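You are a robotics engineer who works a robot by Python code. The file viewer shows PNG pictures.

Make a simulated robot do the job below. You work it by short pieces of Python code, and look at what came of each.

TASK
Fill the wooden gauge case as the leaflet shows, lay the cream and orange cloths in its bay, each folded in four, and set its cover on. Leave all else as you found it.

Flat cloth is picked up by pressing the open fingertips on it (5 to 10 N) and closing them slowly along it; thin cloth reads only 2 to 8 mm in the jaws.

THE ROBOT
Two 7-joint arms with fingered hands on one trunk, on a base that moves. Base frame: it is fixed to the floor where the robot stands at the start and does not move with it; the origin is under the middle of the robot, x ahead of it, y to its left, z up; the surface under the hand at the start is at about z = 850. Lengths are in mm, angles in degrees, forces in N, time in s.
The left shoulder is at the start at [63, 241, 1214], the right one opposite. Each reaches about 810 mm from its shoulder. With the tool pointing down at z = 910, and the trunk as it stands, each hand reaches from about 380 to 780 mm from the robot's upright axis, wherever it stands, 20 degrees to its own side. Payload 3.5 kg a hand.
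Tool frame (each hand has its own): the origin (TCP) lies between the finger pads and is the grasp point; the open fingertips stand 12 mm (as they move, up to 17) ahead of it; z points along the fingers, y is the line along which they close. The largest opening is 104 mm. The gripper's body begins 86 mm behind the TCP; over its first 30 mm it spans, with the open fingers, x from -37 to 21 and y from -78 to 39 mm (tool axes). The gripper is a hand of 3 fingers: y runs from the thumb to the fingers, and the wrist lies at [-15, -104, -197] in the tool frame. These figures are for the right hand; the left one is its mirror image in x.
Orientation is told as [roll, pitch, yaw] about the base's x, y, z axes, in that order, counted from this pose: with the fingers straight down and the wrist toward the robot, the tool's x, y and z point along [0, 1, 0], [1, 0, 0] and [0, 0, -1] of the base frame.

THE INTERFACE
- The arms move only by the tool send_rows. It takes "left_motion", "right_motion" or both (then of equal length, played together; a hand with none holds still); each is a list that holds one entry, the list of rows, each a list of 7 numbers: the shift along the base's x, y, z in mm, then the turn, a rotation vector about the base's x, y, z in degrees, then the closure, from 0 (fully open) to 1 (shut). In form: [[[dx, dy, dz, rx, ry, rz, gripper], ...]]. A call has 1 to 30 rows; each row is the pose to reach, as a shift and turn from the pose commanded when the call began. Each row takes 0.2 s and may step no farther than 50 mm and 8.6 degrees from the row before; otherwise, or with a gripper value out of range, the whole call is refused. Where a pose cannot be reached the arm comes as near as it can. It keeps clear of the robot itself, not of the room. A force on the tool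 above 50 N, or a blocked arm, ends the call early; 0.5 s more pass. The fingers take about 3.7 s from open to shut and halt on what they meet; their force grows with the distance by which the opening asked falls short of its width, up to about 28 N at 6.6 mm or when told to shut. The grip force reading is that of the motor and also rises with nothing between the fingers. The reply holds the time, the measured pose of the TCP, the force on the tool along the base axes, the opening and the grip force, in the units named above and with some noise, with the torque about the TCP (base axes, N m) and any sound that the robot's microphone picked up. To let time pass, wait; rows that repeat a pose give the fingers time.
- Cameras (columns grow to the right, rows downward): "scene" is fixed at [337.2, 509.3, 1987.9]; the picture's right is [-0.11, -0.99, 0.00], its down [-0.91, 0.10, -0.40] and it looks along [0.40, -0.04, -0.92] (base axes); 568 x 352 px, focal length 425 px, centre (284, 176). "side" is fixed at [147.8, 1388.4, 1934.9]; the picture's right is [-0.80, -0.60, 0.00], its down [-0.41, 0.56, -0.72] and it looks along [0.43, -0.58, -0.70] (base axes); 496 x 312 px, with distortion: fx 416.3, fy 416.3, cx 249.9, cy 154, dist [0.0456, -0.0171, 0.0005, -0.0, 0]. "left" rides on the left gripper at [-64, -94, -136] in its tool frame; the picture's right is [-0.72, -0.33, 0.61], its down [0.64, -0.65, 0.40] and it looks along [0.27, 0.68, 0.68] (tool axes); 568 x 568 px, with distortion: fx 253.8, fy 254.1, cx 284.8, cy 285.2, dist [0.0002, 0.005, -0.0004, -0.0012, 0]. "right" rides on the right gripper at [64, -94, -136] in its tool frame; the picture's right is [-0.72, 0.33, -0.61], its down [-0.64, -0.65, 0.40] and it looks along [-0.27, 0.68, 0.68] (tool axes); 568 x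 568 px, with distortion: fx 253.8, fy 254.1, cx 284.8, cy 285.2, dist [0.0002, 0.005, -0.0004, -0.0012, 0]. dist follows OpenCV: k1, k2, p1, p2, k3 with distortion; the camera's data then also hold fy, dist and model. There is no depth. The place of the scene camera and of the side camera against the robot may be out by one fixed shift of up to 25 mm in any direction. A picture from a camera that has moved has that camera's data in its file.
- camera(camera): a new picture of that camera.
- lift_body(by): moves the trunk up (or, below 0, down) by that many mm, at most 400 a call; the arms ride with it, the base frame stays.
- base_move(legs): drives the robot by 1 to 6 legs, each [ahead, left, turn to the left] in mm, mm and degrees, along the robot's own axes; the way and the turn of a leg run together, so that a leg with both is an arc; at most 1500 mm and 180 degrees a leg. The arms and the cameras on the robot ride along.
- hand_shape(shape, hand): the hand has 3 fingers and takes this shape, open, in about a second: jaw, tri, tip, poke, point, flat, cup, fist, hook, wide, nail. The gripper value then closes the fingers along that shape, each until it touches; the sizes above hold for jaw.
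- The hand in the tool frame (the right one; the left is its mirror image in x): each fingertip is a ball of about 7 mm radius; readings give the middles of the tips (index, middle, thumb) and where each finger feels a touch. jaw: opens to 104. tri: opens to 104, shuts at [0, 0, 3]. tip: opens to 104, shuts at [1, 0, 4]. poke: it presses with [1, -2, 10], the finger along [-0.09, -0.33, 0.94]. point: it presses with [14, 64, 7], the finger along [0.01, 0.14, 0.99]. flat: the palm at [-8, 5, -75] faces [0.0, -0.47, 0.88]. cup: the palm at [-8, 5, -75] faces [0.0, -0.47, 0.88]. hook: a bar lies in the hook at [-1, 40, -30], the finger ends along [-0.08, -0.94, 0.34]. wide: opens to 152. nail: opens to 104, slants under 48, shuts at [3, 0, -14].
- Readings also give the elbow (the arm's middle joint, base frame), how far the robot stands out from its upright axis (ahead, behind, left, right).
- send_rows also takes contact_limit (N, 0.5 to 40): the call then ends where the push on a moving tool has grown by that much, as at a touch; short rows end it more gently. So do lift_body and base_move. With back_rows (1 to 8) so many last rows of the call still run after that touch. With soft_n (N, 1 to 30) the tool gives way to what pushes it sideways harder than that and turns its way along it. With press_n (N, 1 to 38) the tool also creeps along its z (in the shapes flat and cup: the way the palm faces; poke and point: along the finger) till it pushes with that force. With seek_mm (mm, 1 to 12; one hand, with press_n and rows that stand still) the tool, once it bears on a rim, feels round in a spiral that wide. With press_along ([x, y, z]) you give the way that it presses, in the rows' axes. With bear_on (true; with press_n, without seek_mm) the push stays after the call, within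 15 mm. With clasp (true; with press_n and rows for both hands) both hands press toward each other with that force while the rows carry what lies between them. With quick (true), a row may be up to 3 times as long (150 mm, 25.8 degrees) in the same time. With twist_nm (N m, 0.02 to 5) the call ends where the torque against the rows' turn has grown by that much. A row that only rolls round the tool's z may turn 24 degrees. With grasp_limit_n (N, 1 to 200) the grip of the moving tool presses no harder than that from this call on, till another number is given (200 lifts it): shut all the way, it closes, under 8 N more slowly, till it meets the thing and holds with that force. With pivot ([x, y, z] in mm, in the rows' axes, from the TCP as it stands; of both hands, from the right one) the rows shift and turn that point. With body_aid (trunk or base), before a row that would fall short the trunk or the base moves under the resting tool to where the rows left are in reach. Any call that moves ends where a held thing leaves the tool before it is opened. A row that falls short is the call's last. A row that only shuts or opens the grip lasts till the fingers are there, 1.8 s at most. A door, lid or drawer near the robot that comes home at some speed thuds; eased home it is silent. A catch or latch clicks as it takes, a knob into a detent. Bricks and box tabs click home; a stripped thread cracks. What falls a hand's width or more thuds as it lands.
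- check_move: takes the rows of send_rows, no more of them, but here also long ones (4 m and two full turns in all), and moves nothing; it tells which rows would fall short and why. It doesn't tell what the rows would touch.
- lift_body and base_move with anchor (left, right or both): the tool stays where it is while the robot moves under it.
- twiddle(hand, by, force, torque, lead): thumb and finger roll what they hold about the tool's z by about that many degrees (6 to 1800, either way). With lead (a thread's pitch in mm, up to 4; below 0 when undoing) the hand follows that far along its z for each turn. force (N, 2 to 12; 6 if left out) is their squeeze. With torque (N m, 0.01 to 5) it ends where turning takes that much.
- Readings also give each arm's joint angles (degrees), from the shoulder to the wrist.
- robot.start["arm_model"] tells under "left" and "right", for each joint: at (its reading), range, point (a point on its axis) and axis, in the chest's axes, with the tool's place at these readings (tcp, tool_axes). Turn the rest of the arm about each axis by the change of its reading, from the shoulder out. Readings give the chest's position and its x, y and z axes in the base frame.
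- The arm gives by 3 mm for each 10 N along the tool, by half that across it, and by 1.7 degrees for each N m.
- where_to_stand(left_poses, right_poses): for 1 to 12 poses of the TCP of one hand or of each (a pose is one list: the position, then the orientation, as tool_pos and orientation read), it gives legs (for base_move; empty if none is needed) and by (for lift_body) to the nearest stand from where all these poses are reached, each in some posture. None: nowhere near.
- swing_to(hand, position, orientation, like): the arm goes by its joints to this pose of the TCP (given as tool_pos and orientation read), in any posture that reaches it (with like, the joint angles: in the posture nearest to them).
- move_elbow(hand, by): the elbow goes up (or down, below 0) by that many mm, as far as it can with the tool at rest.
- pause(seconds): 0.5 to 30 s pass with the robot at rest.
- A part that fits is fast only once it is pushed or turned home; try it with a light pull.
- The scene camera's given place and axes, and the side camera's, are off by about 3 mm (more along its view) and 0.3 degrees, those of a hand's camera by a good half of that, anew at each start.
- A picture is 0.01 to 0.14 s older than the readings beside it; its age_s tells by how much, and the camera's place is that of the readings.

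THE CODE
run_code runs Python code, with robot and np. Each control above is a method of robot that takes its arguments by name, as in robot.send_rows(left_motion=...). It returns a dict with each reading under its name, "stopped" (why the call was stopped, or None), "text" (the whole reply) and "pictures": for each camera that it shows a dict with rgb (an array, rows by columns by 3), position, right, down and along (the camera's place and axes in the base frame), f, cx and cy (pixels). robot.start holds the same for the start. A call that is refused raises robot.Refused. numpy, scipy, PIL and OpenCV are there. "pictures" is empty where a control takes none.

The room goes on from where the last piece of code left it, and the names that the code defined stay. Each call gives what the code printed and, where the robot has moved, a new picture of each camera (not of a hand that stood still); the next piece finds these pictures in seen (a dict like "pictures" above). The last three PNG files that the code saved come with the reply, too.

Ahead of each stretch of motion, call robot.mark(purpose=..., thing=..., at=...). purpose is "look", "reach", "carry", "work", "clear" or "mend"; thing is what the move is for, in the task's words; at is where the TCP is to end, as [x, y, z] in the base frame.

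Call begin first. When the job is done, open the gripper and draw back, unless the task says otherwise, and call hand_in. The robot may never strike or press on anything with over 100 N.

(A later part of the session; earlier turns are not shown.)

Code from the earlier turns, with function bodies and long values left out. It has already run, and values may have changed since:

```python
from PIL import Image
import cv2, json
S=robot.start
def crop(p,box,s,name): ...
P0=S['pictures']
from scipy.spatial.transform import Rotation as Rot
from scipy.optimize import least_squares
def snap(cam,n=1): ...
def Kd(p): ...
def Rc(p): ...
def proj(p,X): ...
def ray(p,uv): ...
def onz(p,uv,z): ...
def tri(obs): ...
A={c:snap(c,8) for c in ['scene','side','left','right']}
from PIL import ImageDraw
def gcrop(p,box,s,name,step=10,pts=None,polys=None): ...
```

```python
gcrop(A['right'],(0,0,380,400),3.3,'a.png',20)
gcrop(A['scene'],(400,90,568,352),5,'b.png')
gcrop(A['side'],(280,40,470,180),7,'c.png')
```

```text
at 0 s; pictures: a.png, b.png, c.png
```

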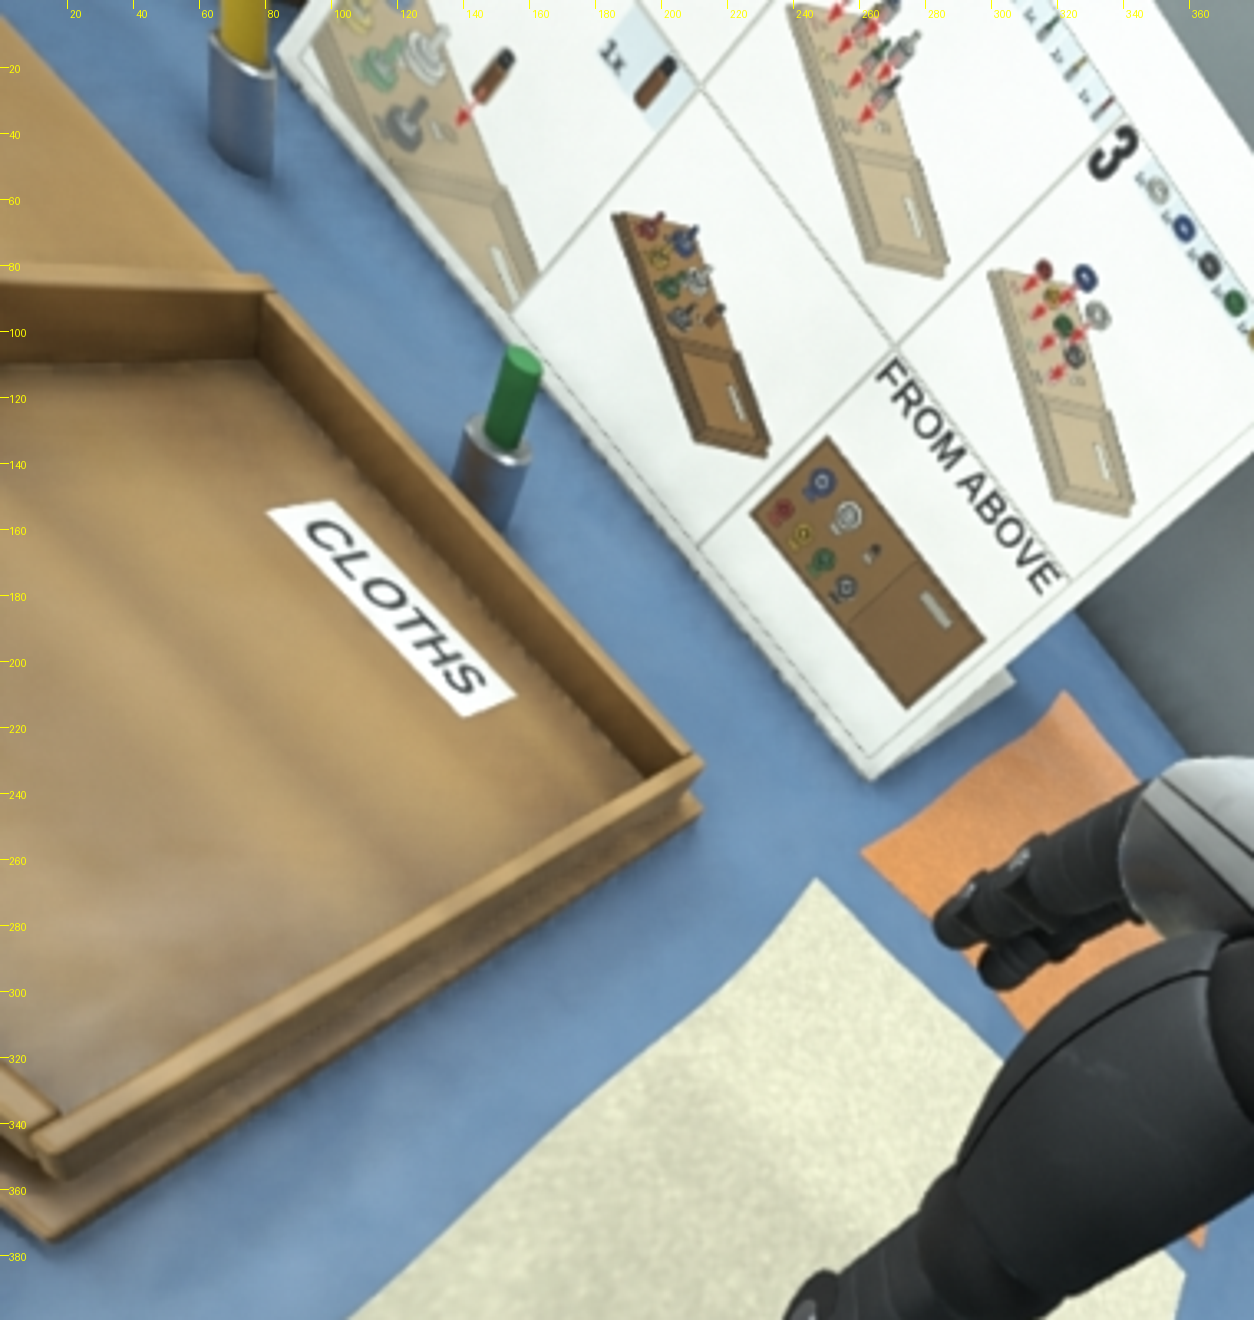

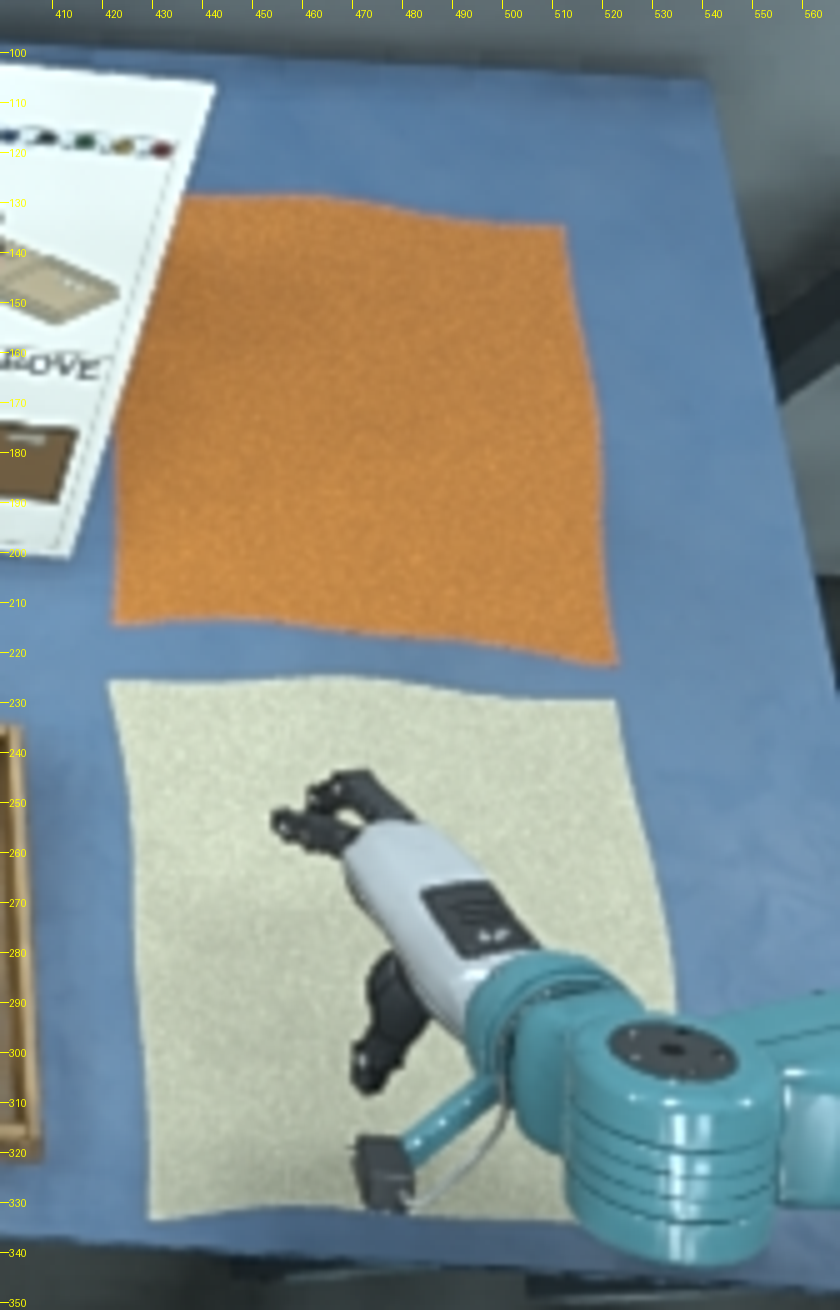

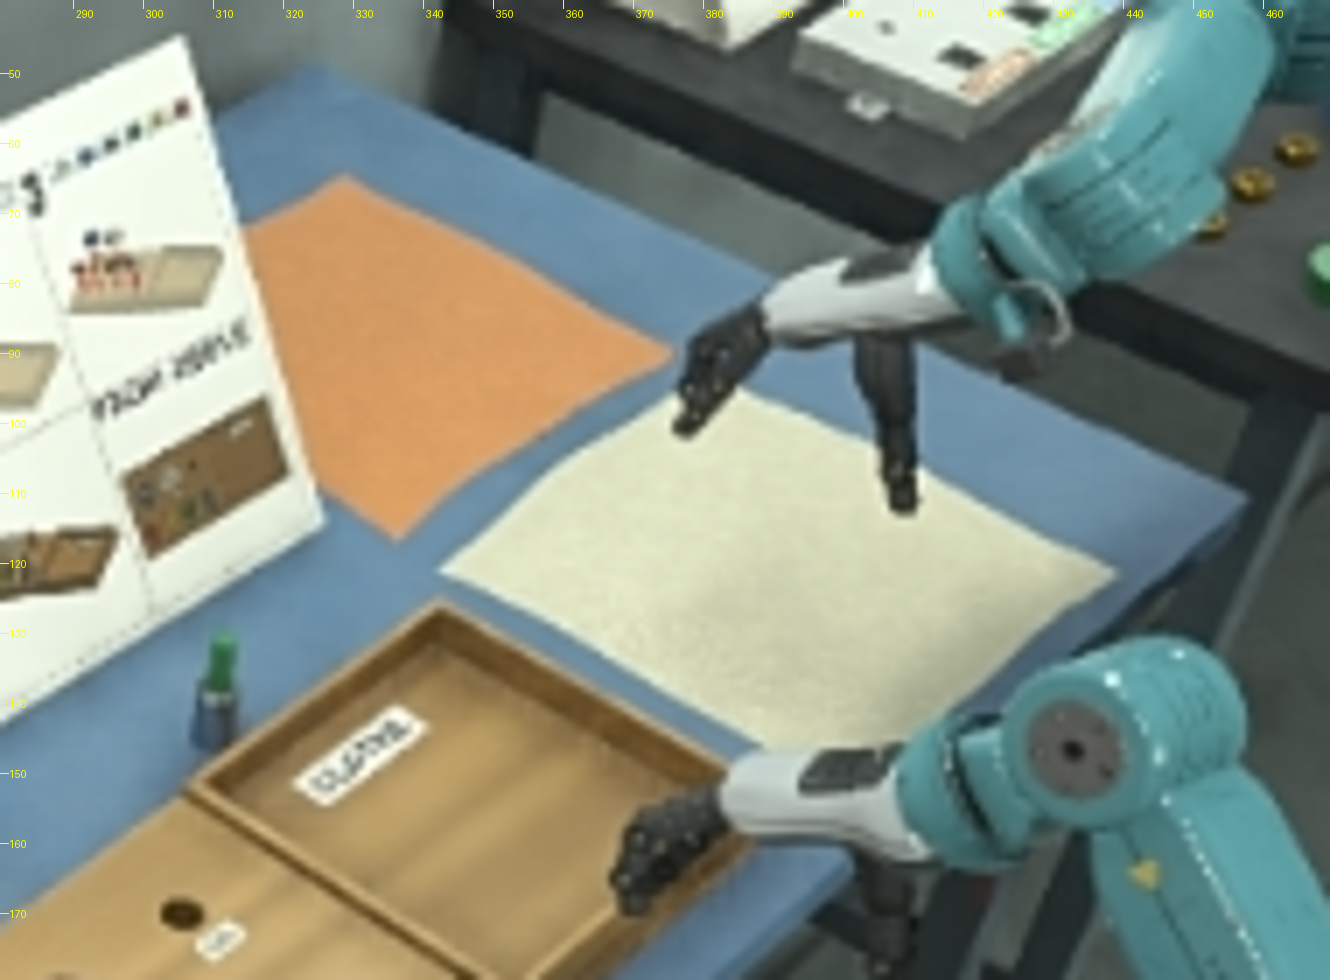

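```python
def cv(box,s): return lambda x,y:(x/s+box[0]-0.5,y/s+box[1]-0.5)
sa=cv((190,185),6); sb=cv((230,110),8); lc=cv((150,80),3.6); ra=cv((0,0),3.3); sb2=cv((400,90),5); sc2=cv((280,40),7)
OBS={
'cTL':dict(scene=sa(928,346),side=sb(735,338),left=lc(568,424),right=ra(333,500)),
'cTR':dict(scene=sa(1129,358),side=sb(862,245),left=lc(741,283),right=ra(518,695)),
'cBR':dict(scene=sa(1128,411),side=sb(890,268),left=lc(762,307),right=ra(464,717)),
'cBL':dict(scene=sa(926,398),side=sb(769,362),left=lc(583,452),right=ra(265,512)),
'gtop':dict(scene=sa(961,180),side=sb(655,172),left=lc(471,254),right=ra(524,360)),
'ytop':dict(scene=sa(578,77),side=sb(346,302),left=lc(221,455)),
'wtop':dict(scene=sa(265,85),side=sb(139,470)),
'rimFR':dict(scene=sa(1287,301),side=sb(903,124),left=lc(833,87),right=ra(704,765)),
'lfBR':dict(scene=sa(1345,101),side=sb(772,38),right=ra(872,782)),
'lfBL':dict(side=sb(167,410),left=lc(248,526)),
'crFL':dict(scene=sb2(108,681),side=sb(900,93),left=lc(953,21),right=ra(816,877)),
'orNL':dict(scene=sb2(113,626),side=sb(855,59),right=ra(861,852)),
'orNR':dict(scene=sb2(619,665),side=sc2(675,352),right=ra(1203,1249)),
'crFR':dict(scene=sb2(616,700),side=sc2(735,388),right=ra(1186,1273)),
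'orFR':dict(scene=sb2(565,227),side=sc2(345,175)),
'lfTR':dict(scene=sb2(216,86),side=sc2(184,35),right=(417,103)),
'crNL':dict(scene=sb2(150,1220),right=(37.5,455)),
'plNR':dict(left=lc(1281,416),right=ra(52,1238)),
'hB':dict(scene=sa(247,368),side=sb(335,693)),
'hW':dict(scene=sa(441,379),side=sb(475,587)),
'hO':dict(scene=sa(638,391),side=sb(608,484)),
'hR':dict(scene=sa(187,587),side=sb(484,849)),
'hY':dict(scene=sa(335,598),side=sb(590,762)),
'hG':dict(scene=sa(492,608),side=sb(696,676)),
'hK':dict(scene=sa(662,620),side=sb(804,586)),
}
for k,o in OBS.items():
    X,e=tri([(A[c],uv) for c,uv in o.items()]); 
    s=''
    if 'left' in o and 'right' in o: s=tri([(A[c],o[c]) for c in ['left','right']])
    s2=''
    if 'scene' in o and 'side' in o: s2=tri([(A[c],o[c]) for c in ['scene','side']])
    print(k,s,s2)
gcrop(A['scene'],(70,175,220,320),8,'a.png')
gcrop(A['side'],(120,190,300,295),8,'b.png')
```

```text
cTL (array([615. , 305.9, 862.3]), [array([1.6, 0.6]), array([ 0.2, -2.5])]) (array([615.2, 311.8, 844.2]), [array([0.7, 2. ]), array([-1.4, -0.6])])
cTR (array([599.2, 217. , 863.2]), [array([1.2, 0.3]), array([ 0.2, -1.5])]) (array([597.7, 222.2, 848.4]), [array([0.9, 2.4]), array([-1.6, -0.7])])
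cBR (array([575.4, 220.9, 864.2]), [array([1.5, 0.4]), array([ 0.2, -1.9])]) (array([576.8, 227.4, 846.9]), [array([0.5, 1.4]), array([-1. , -0.4])])
cBL (array([591. , 309.3, 862.5]), [array([1.7, 0.6]), array([ 0.1, -2.7])]) (array([592.8, 316.8, 844.4]), [array([0.5, 1.5]), array([-1. , -0.5])])
gtop (array([669.9, 288.9, 925. ]), [array([1.6, 0.8]), array([ 0.3, -2.6])]) (array([674.2, 295.8, 906. ]), [array([0.5, 1.5]), array([-1. , -0.5])])
ytop  (array([738.7, 460.1, 910.4]), [array([0.5, 1.7]), array([-1.2, -0.7])])
wtop  (array([749.7, 600.5, 911.4]), [array([0.5, 1.6]), array([-1.1, -0.7])])
rimFR (array([609.1, 150.8, 891.1]), [array([1.4, 0.3]), array([ 0.3, -1.6])]) (array([613.6, 151.3, 867.9]), [array([0.6, 1.6]), array([-1.1, -0.5])])
lfBR  (array([715.6,  91.9, 836.1]), [array([0.6, 1.6]), array([-1. , -0.5])])
lfBL  
crFL (array([636.6,  86. , 855.8]), [array([1.5, 0.2]), array([ 0.2, -1.4])]) (array([643.5,  85.2, 829.4]), [array([0.7, 1.7]), array([-1.1, -0.5])])
orNL  (array([675. ,  75.1, 830.4]), [array([0.6, 1.6]), array([-1.1, -0.5])])
orNR  (array([ 624. , -206.4,  827.7]), [array([0.6, 1.2]), array([-0.8, -0.3])])
crFR  (array([ 593.2, -204.4,  819.2]), [array([2.5, 5.5]), array([-3.5, -1.3])])
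orFR  (array([ 898.9, -264.2,  831. ]), [array([0.6, 1.7]), array([-1. , -0.6])])
lfTR  (array([ 862.7,   60.1, 1098.5]), [array([0.6, 2.1]), array([-1.1, -0.8])])
crNL  
plNR (array([396.2, 177.2, 860.7]), [array([1.4, 0. ]), array([ 0.4, -1.4])]) 
hB  (array([633. , 620.4, 865.6]), [array([0.5, 1.7]), array([-1.3, -0.7])])
hW  (array([618.9, 534.5, 864.3]), [array([0.6, 1.8]), array([-1.3, -0.7])])
hO  (array([604.4, 447.5, 864.4]), [array([0.6, 1.7]), array([-1.2, -0.6])])
hR  (array([539.4, 651.7, 864.9]), [array([0.5, 1.8]), array([-1.4, -0.7])])
hY  (array([528.2, 588.4, 865.1]), [array([0.5, 1.7]), array([-1.3, -0.6])])
hG  (array([516.9, 521.3, 863.9]), [array([0.5, 1.7]), array([-1.3, -0.6])])
hK  (array([504.7, 449. , 863.4]), [array([0.5, 1.5]), array([-1.1, -0.5])])
at 0 s; pictures: a.png, b.png
```

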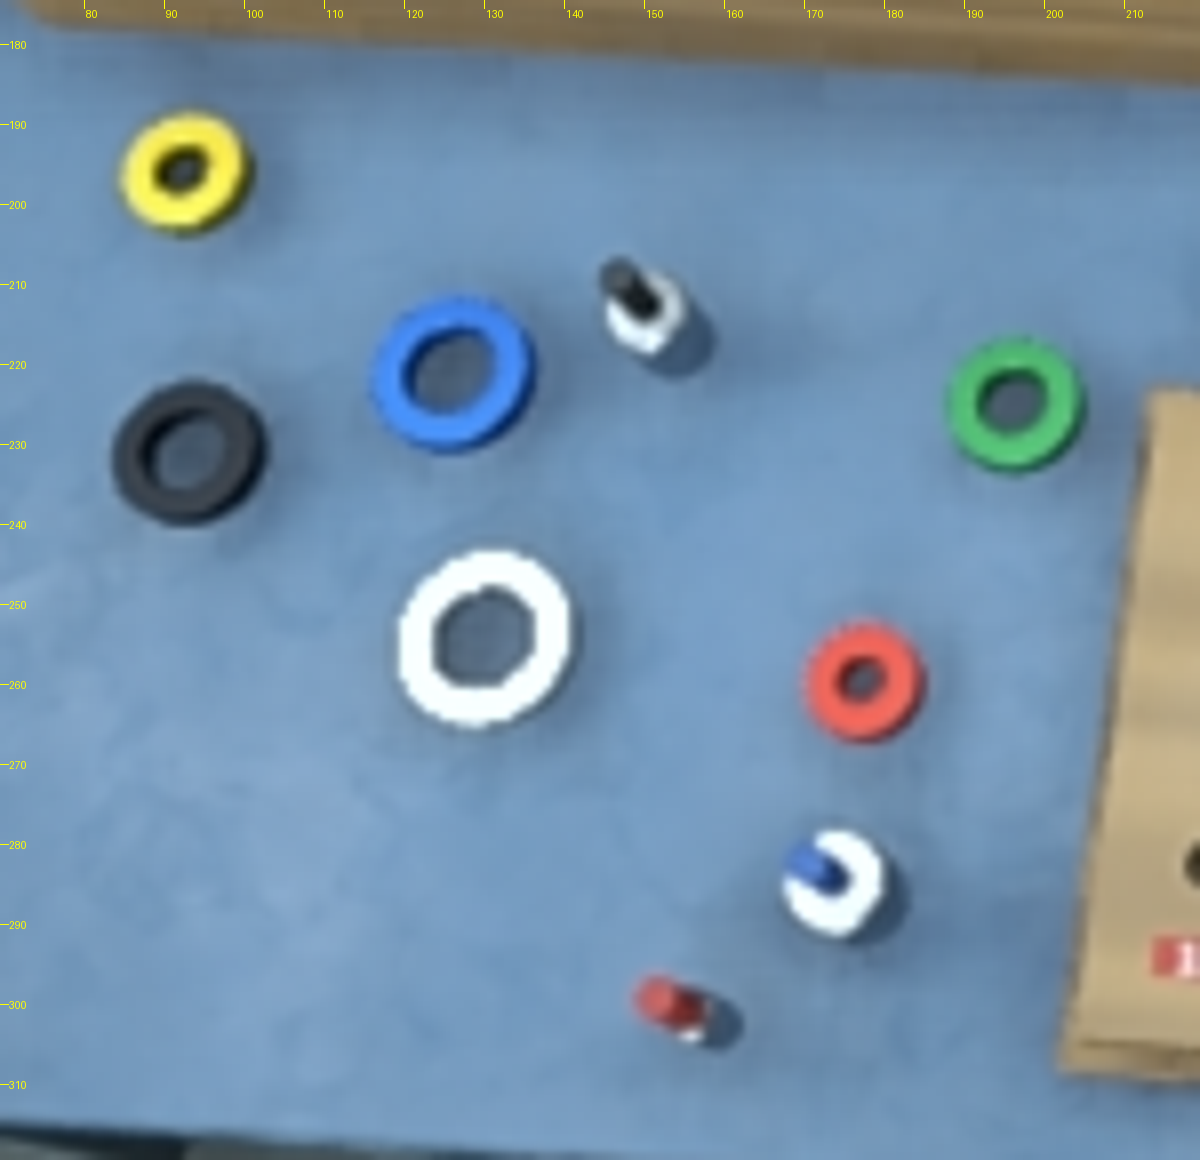

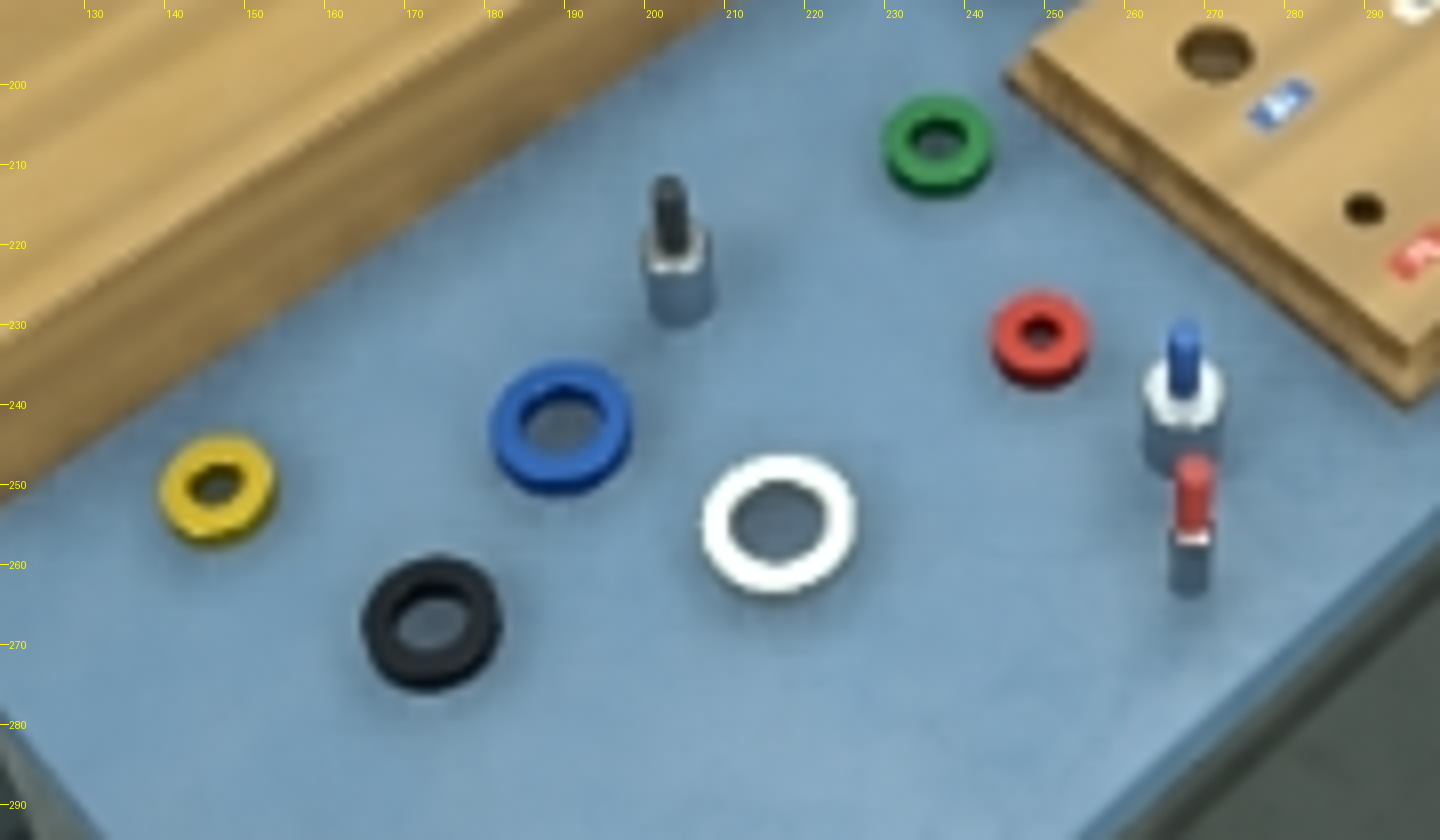

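```python
s3=cv((70,175),8); s4=cv((120,190),8)
OBS.pop('crFR')
OBS.update({
'rY':dict(scene=s3(183,170),side=s4(217,483)),
'rK':dict(scene=s3(187,450),side=s4(431,616)),
'rB':dict(scene=s3(451,371),side=s4(561,420)),
'rW':dict(scene=s3(483,637),side=s4(779,518)),
'rG':dict(scene=s3(1013,402),side=s4(938,138)),
'rR':dict(scene=s3(862,679),side=s4(1040,331)),
'ktop':dict(scene=s3(617,275),side=s4(668,187)),
'btop':dict(scene=s3(803,861),side=s4(1186,333)),
'rtop':dict(scene=s3(654,998),side=s4(1196,467)),
})
def adj(p,d):
    # d: shift (cam axes), rotvec deg (cam axes)
    q=dict(p); R=Rc(p)
    q['position']=p['position']+d[:3]@R
    R2=Rot.from_rotvec(np.radians(d[3:6])).as_matrix()@R
    q['right'],q['down'],q['along']=R2
    return q
cams=['scene','side','left','right']
names=list(OBS)
X0=np.array([tri([(A[c],uv) for c,uv in OBS[k].items()])[0] for k in names])
def unpack(x):
    sh=x[:3]; D={c:x[3+6*i:9+6*i] for i,c in enumerate(cams)}
    C={}
    for c in cams:
        q=adj(A[c],D[c])
        if c in('scene','side'): q['position']=q['position']+sh
        C[c]=q
    return sh,D,C,x[27:].reshape(-1,3)
def res(x):
    sh,D,C,X=unpack(x); r=[sh/14]
    for c in cams:
        k=1 if c in('scene','side') else 0.55
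        r+= [D[c][:3]/(np.array([3,3,5])*k),D[c][3:]/(0.3*k)]
    for i,k in enumerate(names):
        for c,uv in OBS[k].items(): r.append((proj(C[c],X[i])[0]-uv)/0.35)
    Z={k:X[i][2] for i,k in enumerate(names)}
    for g,s in [(['cTL','cTR','cBR','cBL'],.2),(['hB','hW','hO','hR','hY','hG','hK'],.2),(['rY','rK','rB','rW','rG','rR'],.3),(['crFL','orNL','orNR','orFR','crNL'],1.)]:
        z=np.array([Z[k] for k in g]); r.append((z-z.mean())/s)
    r.append([(Z['crFL']-852)/3])
    return np.concatenate(r)
o=least_squares(res,np.r_[np.zeros(27),X0.ravel()],loss='soft_l1')
sh,D,C,X=unpack(o.x); print(sh,o.cost)
for c in cams: print(c,np.round(D[c],2).tolist())
W=dict(zip(names,X))
for k in names: print(k,W[k],[np.round(proj(C[c],W[k])[0]-uv,1) for c,uv in OBS[k].items()])
```

```text
[ 3.8 -9.5  4.3] 17.929395682365012
scene [0.15, 1.07, 0.52, 0.24, 0.04, 0.09]
side [-0.66, -1.24, 0.24, -0.2, 0.02, 0.06]
left [0.99, 0.88, 1.29, 0.08, -0.05, -0.04]
right [0.96, -1.01, -1.94, -0.14, 0.0, -0.18]
cTL [615.5 307.  862. ] [array([-0.1, -0. ]), array([-0.4, -0.3]), array([ 0.3, -0.2]), array([-0.1, -0.1])]
cTR [600.6 218.  862. ] [array([-0.2,  0. ]), array([-1.4,  0.2]), array([-0.1, -0.3]), array([-0.1,  0.4])]
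cBR [577.4 222.2 862. ] [array([ 0.1, -0.2]), array([0. , 0.3]), array([0. , 0.2]), array([0.1, 0. ])]
cBL [592.  310.8 861.9] [array([ 0.2, -0. ]), array([ 0.4, -0.1]), array([0.1, 0. ]), array([ 0. , -0.4])]
gtop [672.7 290.6 923.7] [array([ 0.1, -0.1]), array([ 0.3, -0.2]), array([-0.2,  0.3]), array([0., 0.])]
ytop [738.2 452.8 922.9] [array([0.1, 0. ]), array([-0.1,  0.3]), array([-0.1, -0.1])]
wtop [748.6 592.3 924.9] [array([-0. , -0.1]), array([0.1, 0.1])]
rimFR [612.3 151.1 888.5] [array([-0.6,  0.2]), array([-0., -0.]), array([-0.1, -0.1]), array([0.1, 0.1])]
lfBR [713.6  90.7 856. ] [array([-0. , -0.1]), array([ 0.1, -0.1]), array([-0.1,  0. ])]
lfBL [803.6 498.7 854.2] [array([-0., -0.]), array([0., 0.])]
crFL [641.6  85.  851.4] [array([-0.1,  0.1]), array([ 0.1, -0.2]), array([0.1, 0.1]), array([ 0.2, -0.1])]
orNL [673.5  74.3 851.5] [array([ 0. , -0.1]), array([ 0. , -0.2]), array([-0.1,  0.1])]
orNR [ 621.6 -201.2  851.3] [array([-0. , -0.1]), array([0.4, 0.1]), array([ 0. , -0.1])]
orFR [ 894.6 -259.4  851.6] [array([0.1, 0. ]), array([-0.2,  0.2])]
lfTR [ 860.    59.2 1113.7] [array([-0.1,  0.1]), array([-0.2,  0. ]), array([0.1, 0. ])]
crNL [363.  128.6 851.3] [array([0.1, 0.2]), array([-0. , -0.1])]
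plNR [396.  178.6 859.6] [array([-0., -0.]), array([0., 0.])]
hB [633.  611.7 879.1] [array([ 0., -0.]), array([-0. ,  0.1])]
hW [618.8 526.6 879.1] [array([0. , 0.1]), array([-0.1, -0.1])]
hO [604.6 440.3 879.1] [array([ 0., -0.]), array([-0. ,  0.1])]
hR [540.  642.6 879.1] [array([-0. ,  0.1]), array([-0. , -0.1])]
hY [528.9 579.7 879.1] [array([ 0., -0.]), array([0., 0.])]
hG [517.7 513.4 879.1] [array([-0.,  0.]), array([ 0. , -0.1])]
hK [505.4 441.8 879.1] [array([-0.1, -0.1]), array([0.2, 0. ])]
rY [822.9 995.9 861.9] [array([0., 0.]), array([-0.1,  0. ])]
rK [719.  987.9 861.8] [array([-0.3, -0. ]), array([ 0.1, -0.3])]
rB [738.1 898.5 861.8] [array([-0.1, -0. ]), array([ 0.1, -0.1])]
rW [643.1 883.1 861.9] [array([ 0.2, -0. ]), array([-0.1,  0.2])]
rG [706.6 705.  861.9] [array([ 0., -0.]), array([-0.,  0.])]
rR [615.5 757.1 861.9] [array([0.1, 0. ]), array([-0.1,  0.1])]
ktop [744.2 823.5 922.7] [array([0. , 0.1]), array([-0.1, -0. ])]
btop [545.4 761.4 924.1] [array([0. , 0.1]), array([-0.1, -0. ])]
rtop [509.2 806.5 924.1] [array([-0., -0.]), array([0., 0.])]
at 0 s; pictures: none, as the robot has not moved
```

```python
gcrop(C['scene'],(55,75,275,195),6,'a.png')
gcrop(C['side'],(50,110,260,260),6,'b.png')
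```

```text
at 0 s; pictures: a.png, b.png
```

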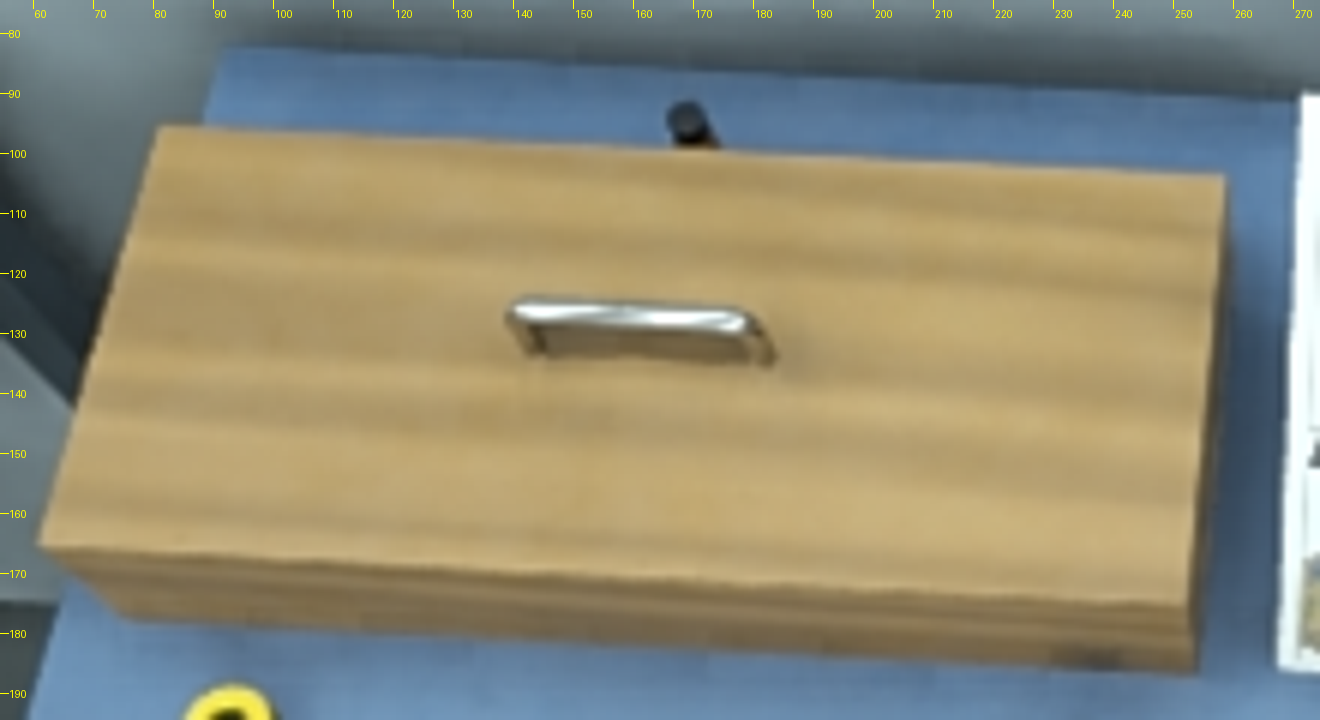

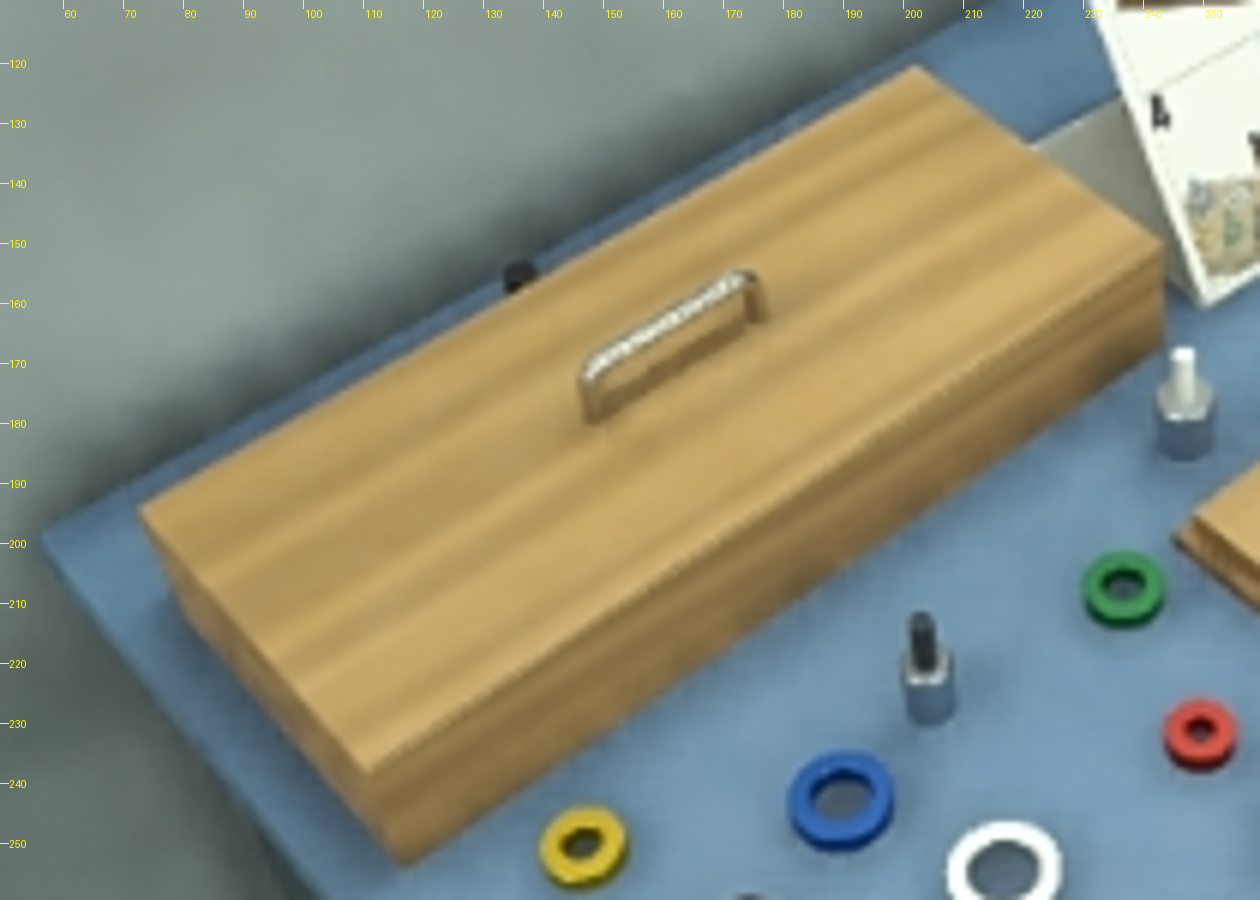

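```python
s5=cv((55,75),6); s6=cv((50,110),6)
for k,a,b in [('cvFL',(158,126),(138,511)),('cvFR',(1226,175),(916,64)),('cvNL',(37,546),(368,772)),('cvNR',(1188,606),(1162,242)),('cvNLb',(125,620),(407,868)),('cvNRb',(1197,675),(1165,345)),
  ('vial',(686,118),(520,272)),('hdL',(515,312),(588,373)),('hdR',(748,322),(748,279)),('hdLb',(538,348),(594,418)),('hdRb',(767,358),(757,317)),('tFL',(222,46),(38,538))]:
    W[k],e=tri([(C['scene'],s5(*a)),(C['side'],s6(*b))]); print(k,W[k],e)
for k,uv in [('tNL',(25,311)),('tFR',(541,105)),('tN1',(190,323)),('tN2',(400,336)),('tN3',(567,347))]: print(k,onz(C['scene'],uv,850))
print('tNR',onz(C['side'],sc2(1247,495),850), 'crNR',onz(C['side'],sc2(1118,573),851),'crFR',onz(C['scene'],sb2(616,700),851),'orFL',onz(C['right'],ra(1064,690),851))
print('lfTL',tri([(C['scene'],(271,89.5)),(C['side'],(222,85)),(C['left'],(116,107))]))
def ortho(p,xr,yr,z,s=1.,name=None,grid=50,pts=None,polys=None):
    xs=np.arange(xr[1],xr[0],-1/s); ys=np.arange(yr[1],yr[0],-1/s)
    XX,YY=np.meshgrid(xs,ys,indexing='ij')
    Pw=np.c_[XX.ravel(),YY.ravel(),np.full(XX.size,z)]
    uv=proj(p,Pw).astype(np.float32)
    uv[((Pw-p['position'])@p['along'])<10]=-10
    im=cv2.remap(p['rgb'],uv[:,0].reshape(XX.shape),uv[:,1].reshape(XX.shape),cv2.INTER_CUBIC)
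    im=Image.fromarray(im); d=ImageDraw.Draw(im)
    f=lambda x,y:((yr[1]-y)*s,(xr[1]-x)*s)
    if grid:
        for x in range(int(np.ceil(xr[0]/grid))*grid,int(xr[1]),grid):
            d.text((2,f(x,0)[1]-5),str(x),fill=(255,255,0))
            for y in range(int(np.ceil(yr[0]/grid))*grid,int(yr[1]),grid):
                u,v=f(x,y); d.line([u-2,v,u+2,v],fill=(255,255,0)); d.line([u,v-2,u,v+2],fill=(255,255,0))
        for y in range(int(np.ceil(yr[0]/grid))*grid,int(yr[1]),grid): d.text((f(0,y)[0]-8,2),str(y),fill=(255,255,0))
    if pts is not None:
        for q in pts:
            u,v=f(q[0],q[1]); d.line([u-5,v,u+5,v],fill=(255,0,255)); d.line([u,v-5,u,v+5],fill=(255,0,255))
    if polys is not None:
        for pl in polys: d.line([f(q[0],q[1]) for q in pl],fill=(255,0,255))
    if name: im.save(name)
    return im
ortho(C['scene'],(200,1300),(-450,1200),850,0.85,'a.png',100)
```

```text
cvFL [1112.4 1019.4  937.5] [array([0.1, 0.3]), array([-0.3, -0.2])]
cvFR [1029.5  501.1  939. ] [array([0. , 0.1]), array([-0., -0.])]
cvNL [ 888.6 1055.5  936.4] [array([0.1, 0.3]), array([-0.3, -0.2])]
cvNR [806.1 536.9 936.4] [array([-0.1, -0.3]), array([0.2, 0.1])]
cvNLb [ 889.1 1054.2  851.3] [array([0. , 0.1]), array([-0.1, -0. ])]
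cvNRb [805.4 537.9 852.4] [array([0. , 0.1]), array([-0.1, -0.1])]
vial [1105.1  767.1  918.6] [array([-0. , -0.1]), array([0.1, 0. ])]
hdL [967.8 831.1 972.7] [array([0. , 0.1]), array([-0.1, -0. ])]
hdR [953.3 725.7 969.1] [array([0.1, 0.2]), array([-0.1, -0.1])]
hdLb [970.4 832.  935.8] [array([-0. , -0.1]), array([0.1, 0.1])]
hdRb [952.5 724.1 937.7] [array([-0. , -0.1]), array([0.1, 0. ])]
tFL [1225.3 1032.9  849.1] [array([0.2, 0.4]), array([-0.3, -0.3])]
tNL [ 525.2 1150.1  850. ]
tFR [ 990.4 -383.5  850. ]
tN1 [451.6 728.5 850. ]
tN2 [365.5 203.7 850. ]
tN3 [ 296.9 -204.7  850. ]
tNR [ 287.8 -266.2  850. ] crNR [ 324.1 -146.4  851. ] crFR [ 602.  -193.1  851. ] orFL [948.6  15.7 851. ]
lfTL (array([ 951.1,  467.7, 1113.2]), [array([0.1, 0.8]), array([-0.4, -0.3]), array([ 0. , -0.2])])
at 0 s; pictures: a.png
```

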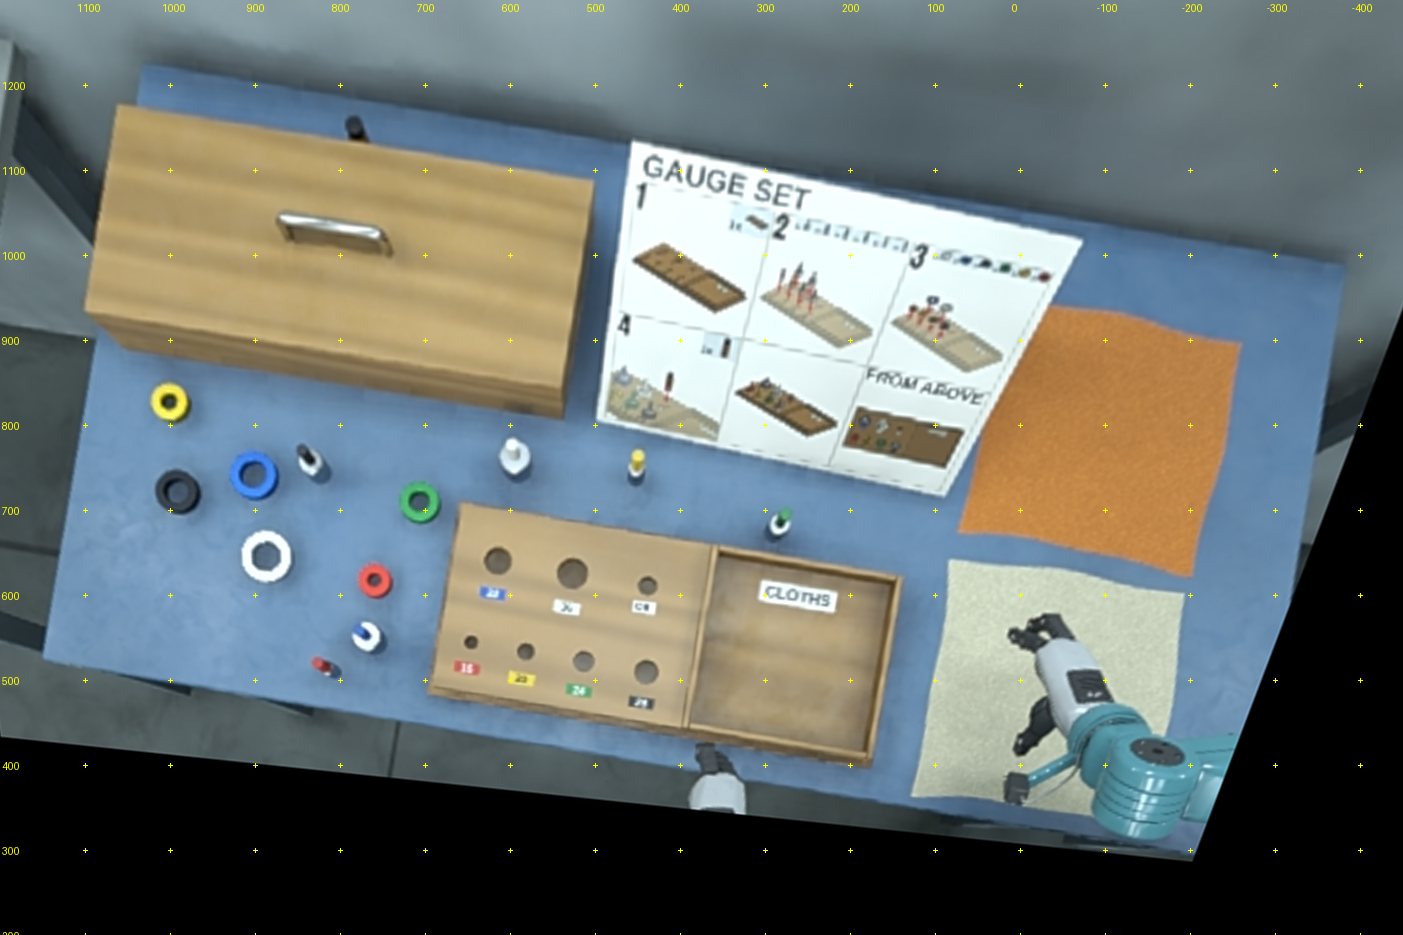

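```python
TH=-9.45
eu=np.array([np.cos(np.radians(TH)),np.sin(np.radians(TH)),0]); ev=np.array([-eu[1],eu[0],0]); ez=np.array([0,0,1.])
def T(u,v,z): return eu*u+ev*v+ez*z
def UV(p): p=np.array(p,float); return np.array([p@eu,p@ev,p[2]])
for k in W: print(k,UV(W[k]),end=' | ')
R0=np.array([[0,1,0],[1,0,0],[0,0,-1.]]).T
def Rori(o): return Rot.from_euler('xyz',o,degrees=True).as_matrix()@R0
def ori(R): return Rot.from_matrix(R@R0.T).as_euler('xyz',degrees=True)
AM=S['arm_model']
def fk(hand,q,allp=False):
    m=AM[hand]; R=np.eye(3); t=np.zeros(3); pts=[]; axs=[]
    for i in range(7):
        a=np.array(m['axis'][i]); a=a/np.linalg.norm(a); p=np.array(m['point'][i])
        pts.append(R@p+t); axs.append(R@a)
        Ri=Rot.from_rotvec(a*np.radians(q[i]-m['at'][i])).as_matrix()
        t=t+R@(p-Ri@p); R=R@Ri
    P=R@np.array(m['tcp'])+t; RR=R@np.array(m['tool_axes']).T
    return (P,RR,np.array(pts),np.array(axs)) if allp else (P,RR)
print()
for nm,poses in [('plugs L',[list(W[k])[:2]+[905,0,0,TH] for k in ['ktop','btop','rtop','wtop','hB','hR','hK','hW']]),
                 ('rings L',[list(W[k])[:2]+[860,0,0,TH] for k in ['rY','rK','rB','rW','rG','rR']]+[list(W[k])[:2]+[890,0,0,TH] for k in ['hB','hR','hK','hW']]),
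                 ('vial',[[1105,767,910,0,0,TH]]),('vial tilt',[[1105,767,910,0,-25,TH]]),('cover',[[960,778,970,0,0,TH]])]:
    r=robot.where_to_stand(left_poses=[[float(x) for x in p] for p in poses]); print(nm,r if not isinstance(r,dict) else r['text'])
```

```text
cTL [556.8 403.9 862. ] | cTR [556.6 313.7 862. ] | cBR [533.1 313.9 862. ] | cBL [533.  403.8 861.9] | gtop [615.9 397.1 923.7] | ytop [653.8 567.9 922.9] | wtop [641.2 707.1 924.9] | rimFR [579.2 249.6 888.5] | lfBR [689.  206.6 856. ] | lfBL [710.8 623.8 854.2] | crFL [619.  189.2 851.4] | orNL [652.2 183.9 851.5] | orNR [646.2 -96.4 851.3] | orFR [ 925.  -109.   851.6] | lfTR [ 838.6  199.6 1113.7] | crNL [336.9 186.5 851.3] | plNR [361.3 241.2 859.6] | hB [523.9 707.3 879.1] | hW [524.  621.1 879.1] | hO [524.1 533.6 879.1] | hR [427.1 722.6 879.1] | hY [426.5 658.7 879.1] | hG [426.3 591.5 879.1] | hK [426.  518.8 879.1] | rY [ 648.2 1117.5  861.9] | rK [ 547.1 1092.5  861.8] | rB [ 580.5 1007.5  861.8] | rW [489.3 976.7 861.9] | rG [581.3 811.4 861.9] | rR [482.9 847.9 861.9] | ktop [598.9 934.5 922.7] | btop [413.  840.6 924.1] | rtop [369.9 879.1 924.1] | cvFL [ 929.9 1188.2  937.5] | cvFR [933.3 663.3 939. ] | cvNL [ 703.2 1187.1  936.4] | cvNR [707.  661.9 936.4] | cvNLb [ 703.9 1185.8  851.3] | cvNRb [706.1 662.9 852.4] | vial [964.1 938.2 918.6] | hdL [818.2 978.7 972.7] | hdR [821.2 872.3 969.1] | hdLb [820.6 980.  935.8] | hdRb [820.6 870.6 937.7] | tFL [1039.1 1220.1  849.1] | 
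plugs L legs: [[150.0, 375.0, 0.0]]
by: 0.0
rings L legs: [[75.0, 675.0, 0.0], [0.0, 0.0, -15.0]]
by: -300.0
vial legs: [[300.0, 675.0, 0.0], [0.0, 0.0, -60.0]]
by: 0.0
vial tilt legs: [[300.0, 600.0, 0.0], [0.0, 0.0, -60.0]]
by: 0.0
cover legs: [[300.0, 450.0, 0.0], [0.0, 0.0, -15.0]]
by: 0.0
at 0 s; pictures: scene, side
```

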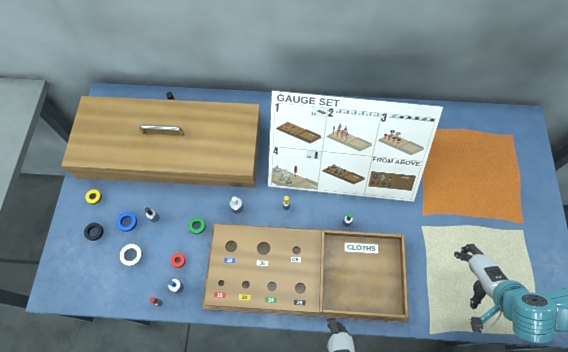

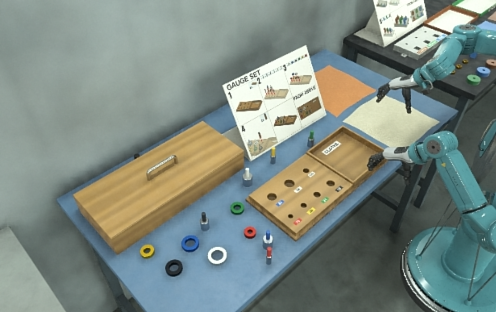

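```python
th=np.linspace(0,2*np.pi,60)
def circ(c,r,z=None):
    return np.c_[c[0]+r*np.cos(th),c[1]+r*np.sin(th),np.full(len(th),c[2] if z is None else z)]
gcrop(C['side'],(300,100,496,312),5,'a.png',polys=[proj(C['side'],circ([4.8,2.7,0],240,z)) for z in (0,100)]+[proj(C['side'],[T(327,-215,0),T(327,1220,0)])])
def ik(hand,P,R,q0,chest=None,w0=0.02):
    m=AM[hand]; rg=np.array(m['range'])
    cp,cR=chest
    Pc=cR.T@(P-cp); Rcc=cR.T@R
    def f(q):
        p,r=fk(hand,q)
        return np.r_[p-Pc,np.degrees(Rot.from_matrix(r@Rcc.T).as_rotvec())*3,w0*(q-q0)]
    o=least_squares(f,np.clip(q0,rg[:,0]+1,rg[:,1]-1),bounds=(rg[:,0],rg[:,1]),max_nfev=60)
    return o.x,np.linalg.norm(o.fun[:6])
ch0=(np.array(S['chest position']),np.array(S['chest axes']).T)
print(ch0[0]+ch0[1]@fk('left',S['left_joint angles'])[0])
for h in ['left','right']:
    p,r,pts,ax=fk(h,AM[h]['at'],True); print(h,[np.linalg.norm(pts[1]-pts[3]),np.linalg.norm(pts[3]-pts[5]),np.linalg.norm(pts[5]-p)], r.T@(pts[5]-p), r.T@(pts[6]-p), r.T@ax[6])
```

```text
[342.6 378.3 974.5]
left [np.float64(303.0383639079382), np.float64(279.9280443256803), np.float64(223.7038444014765)] [  15.  -104.5 -197.2] [  15.   -71.4 -153.3] [-0.  -0.6 -0.8]
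right [np.float64(302.92736753221885), np.float64(279.8758474752689), np.float64(223.68379467453605)] [ -15.1 -104.4 -197.2] [ -15.1  -71.3 -153.3] [-0.   0.6  0.8]
at 0 s; pictures: a.png
```

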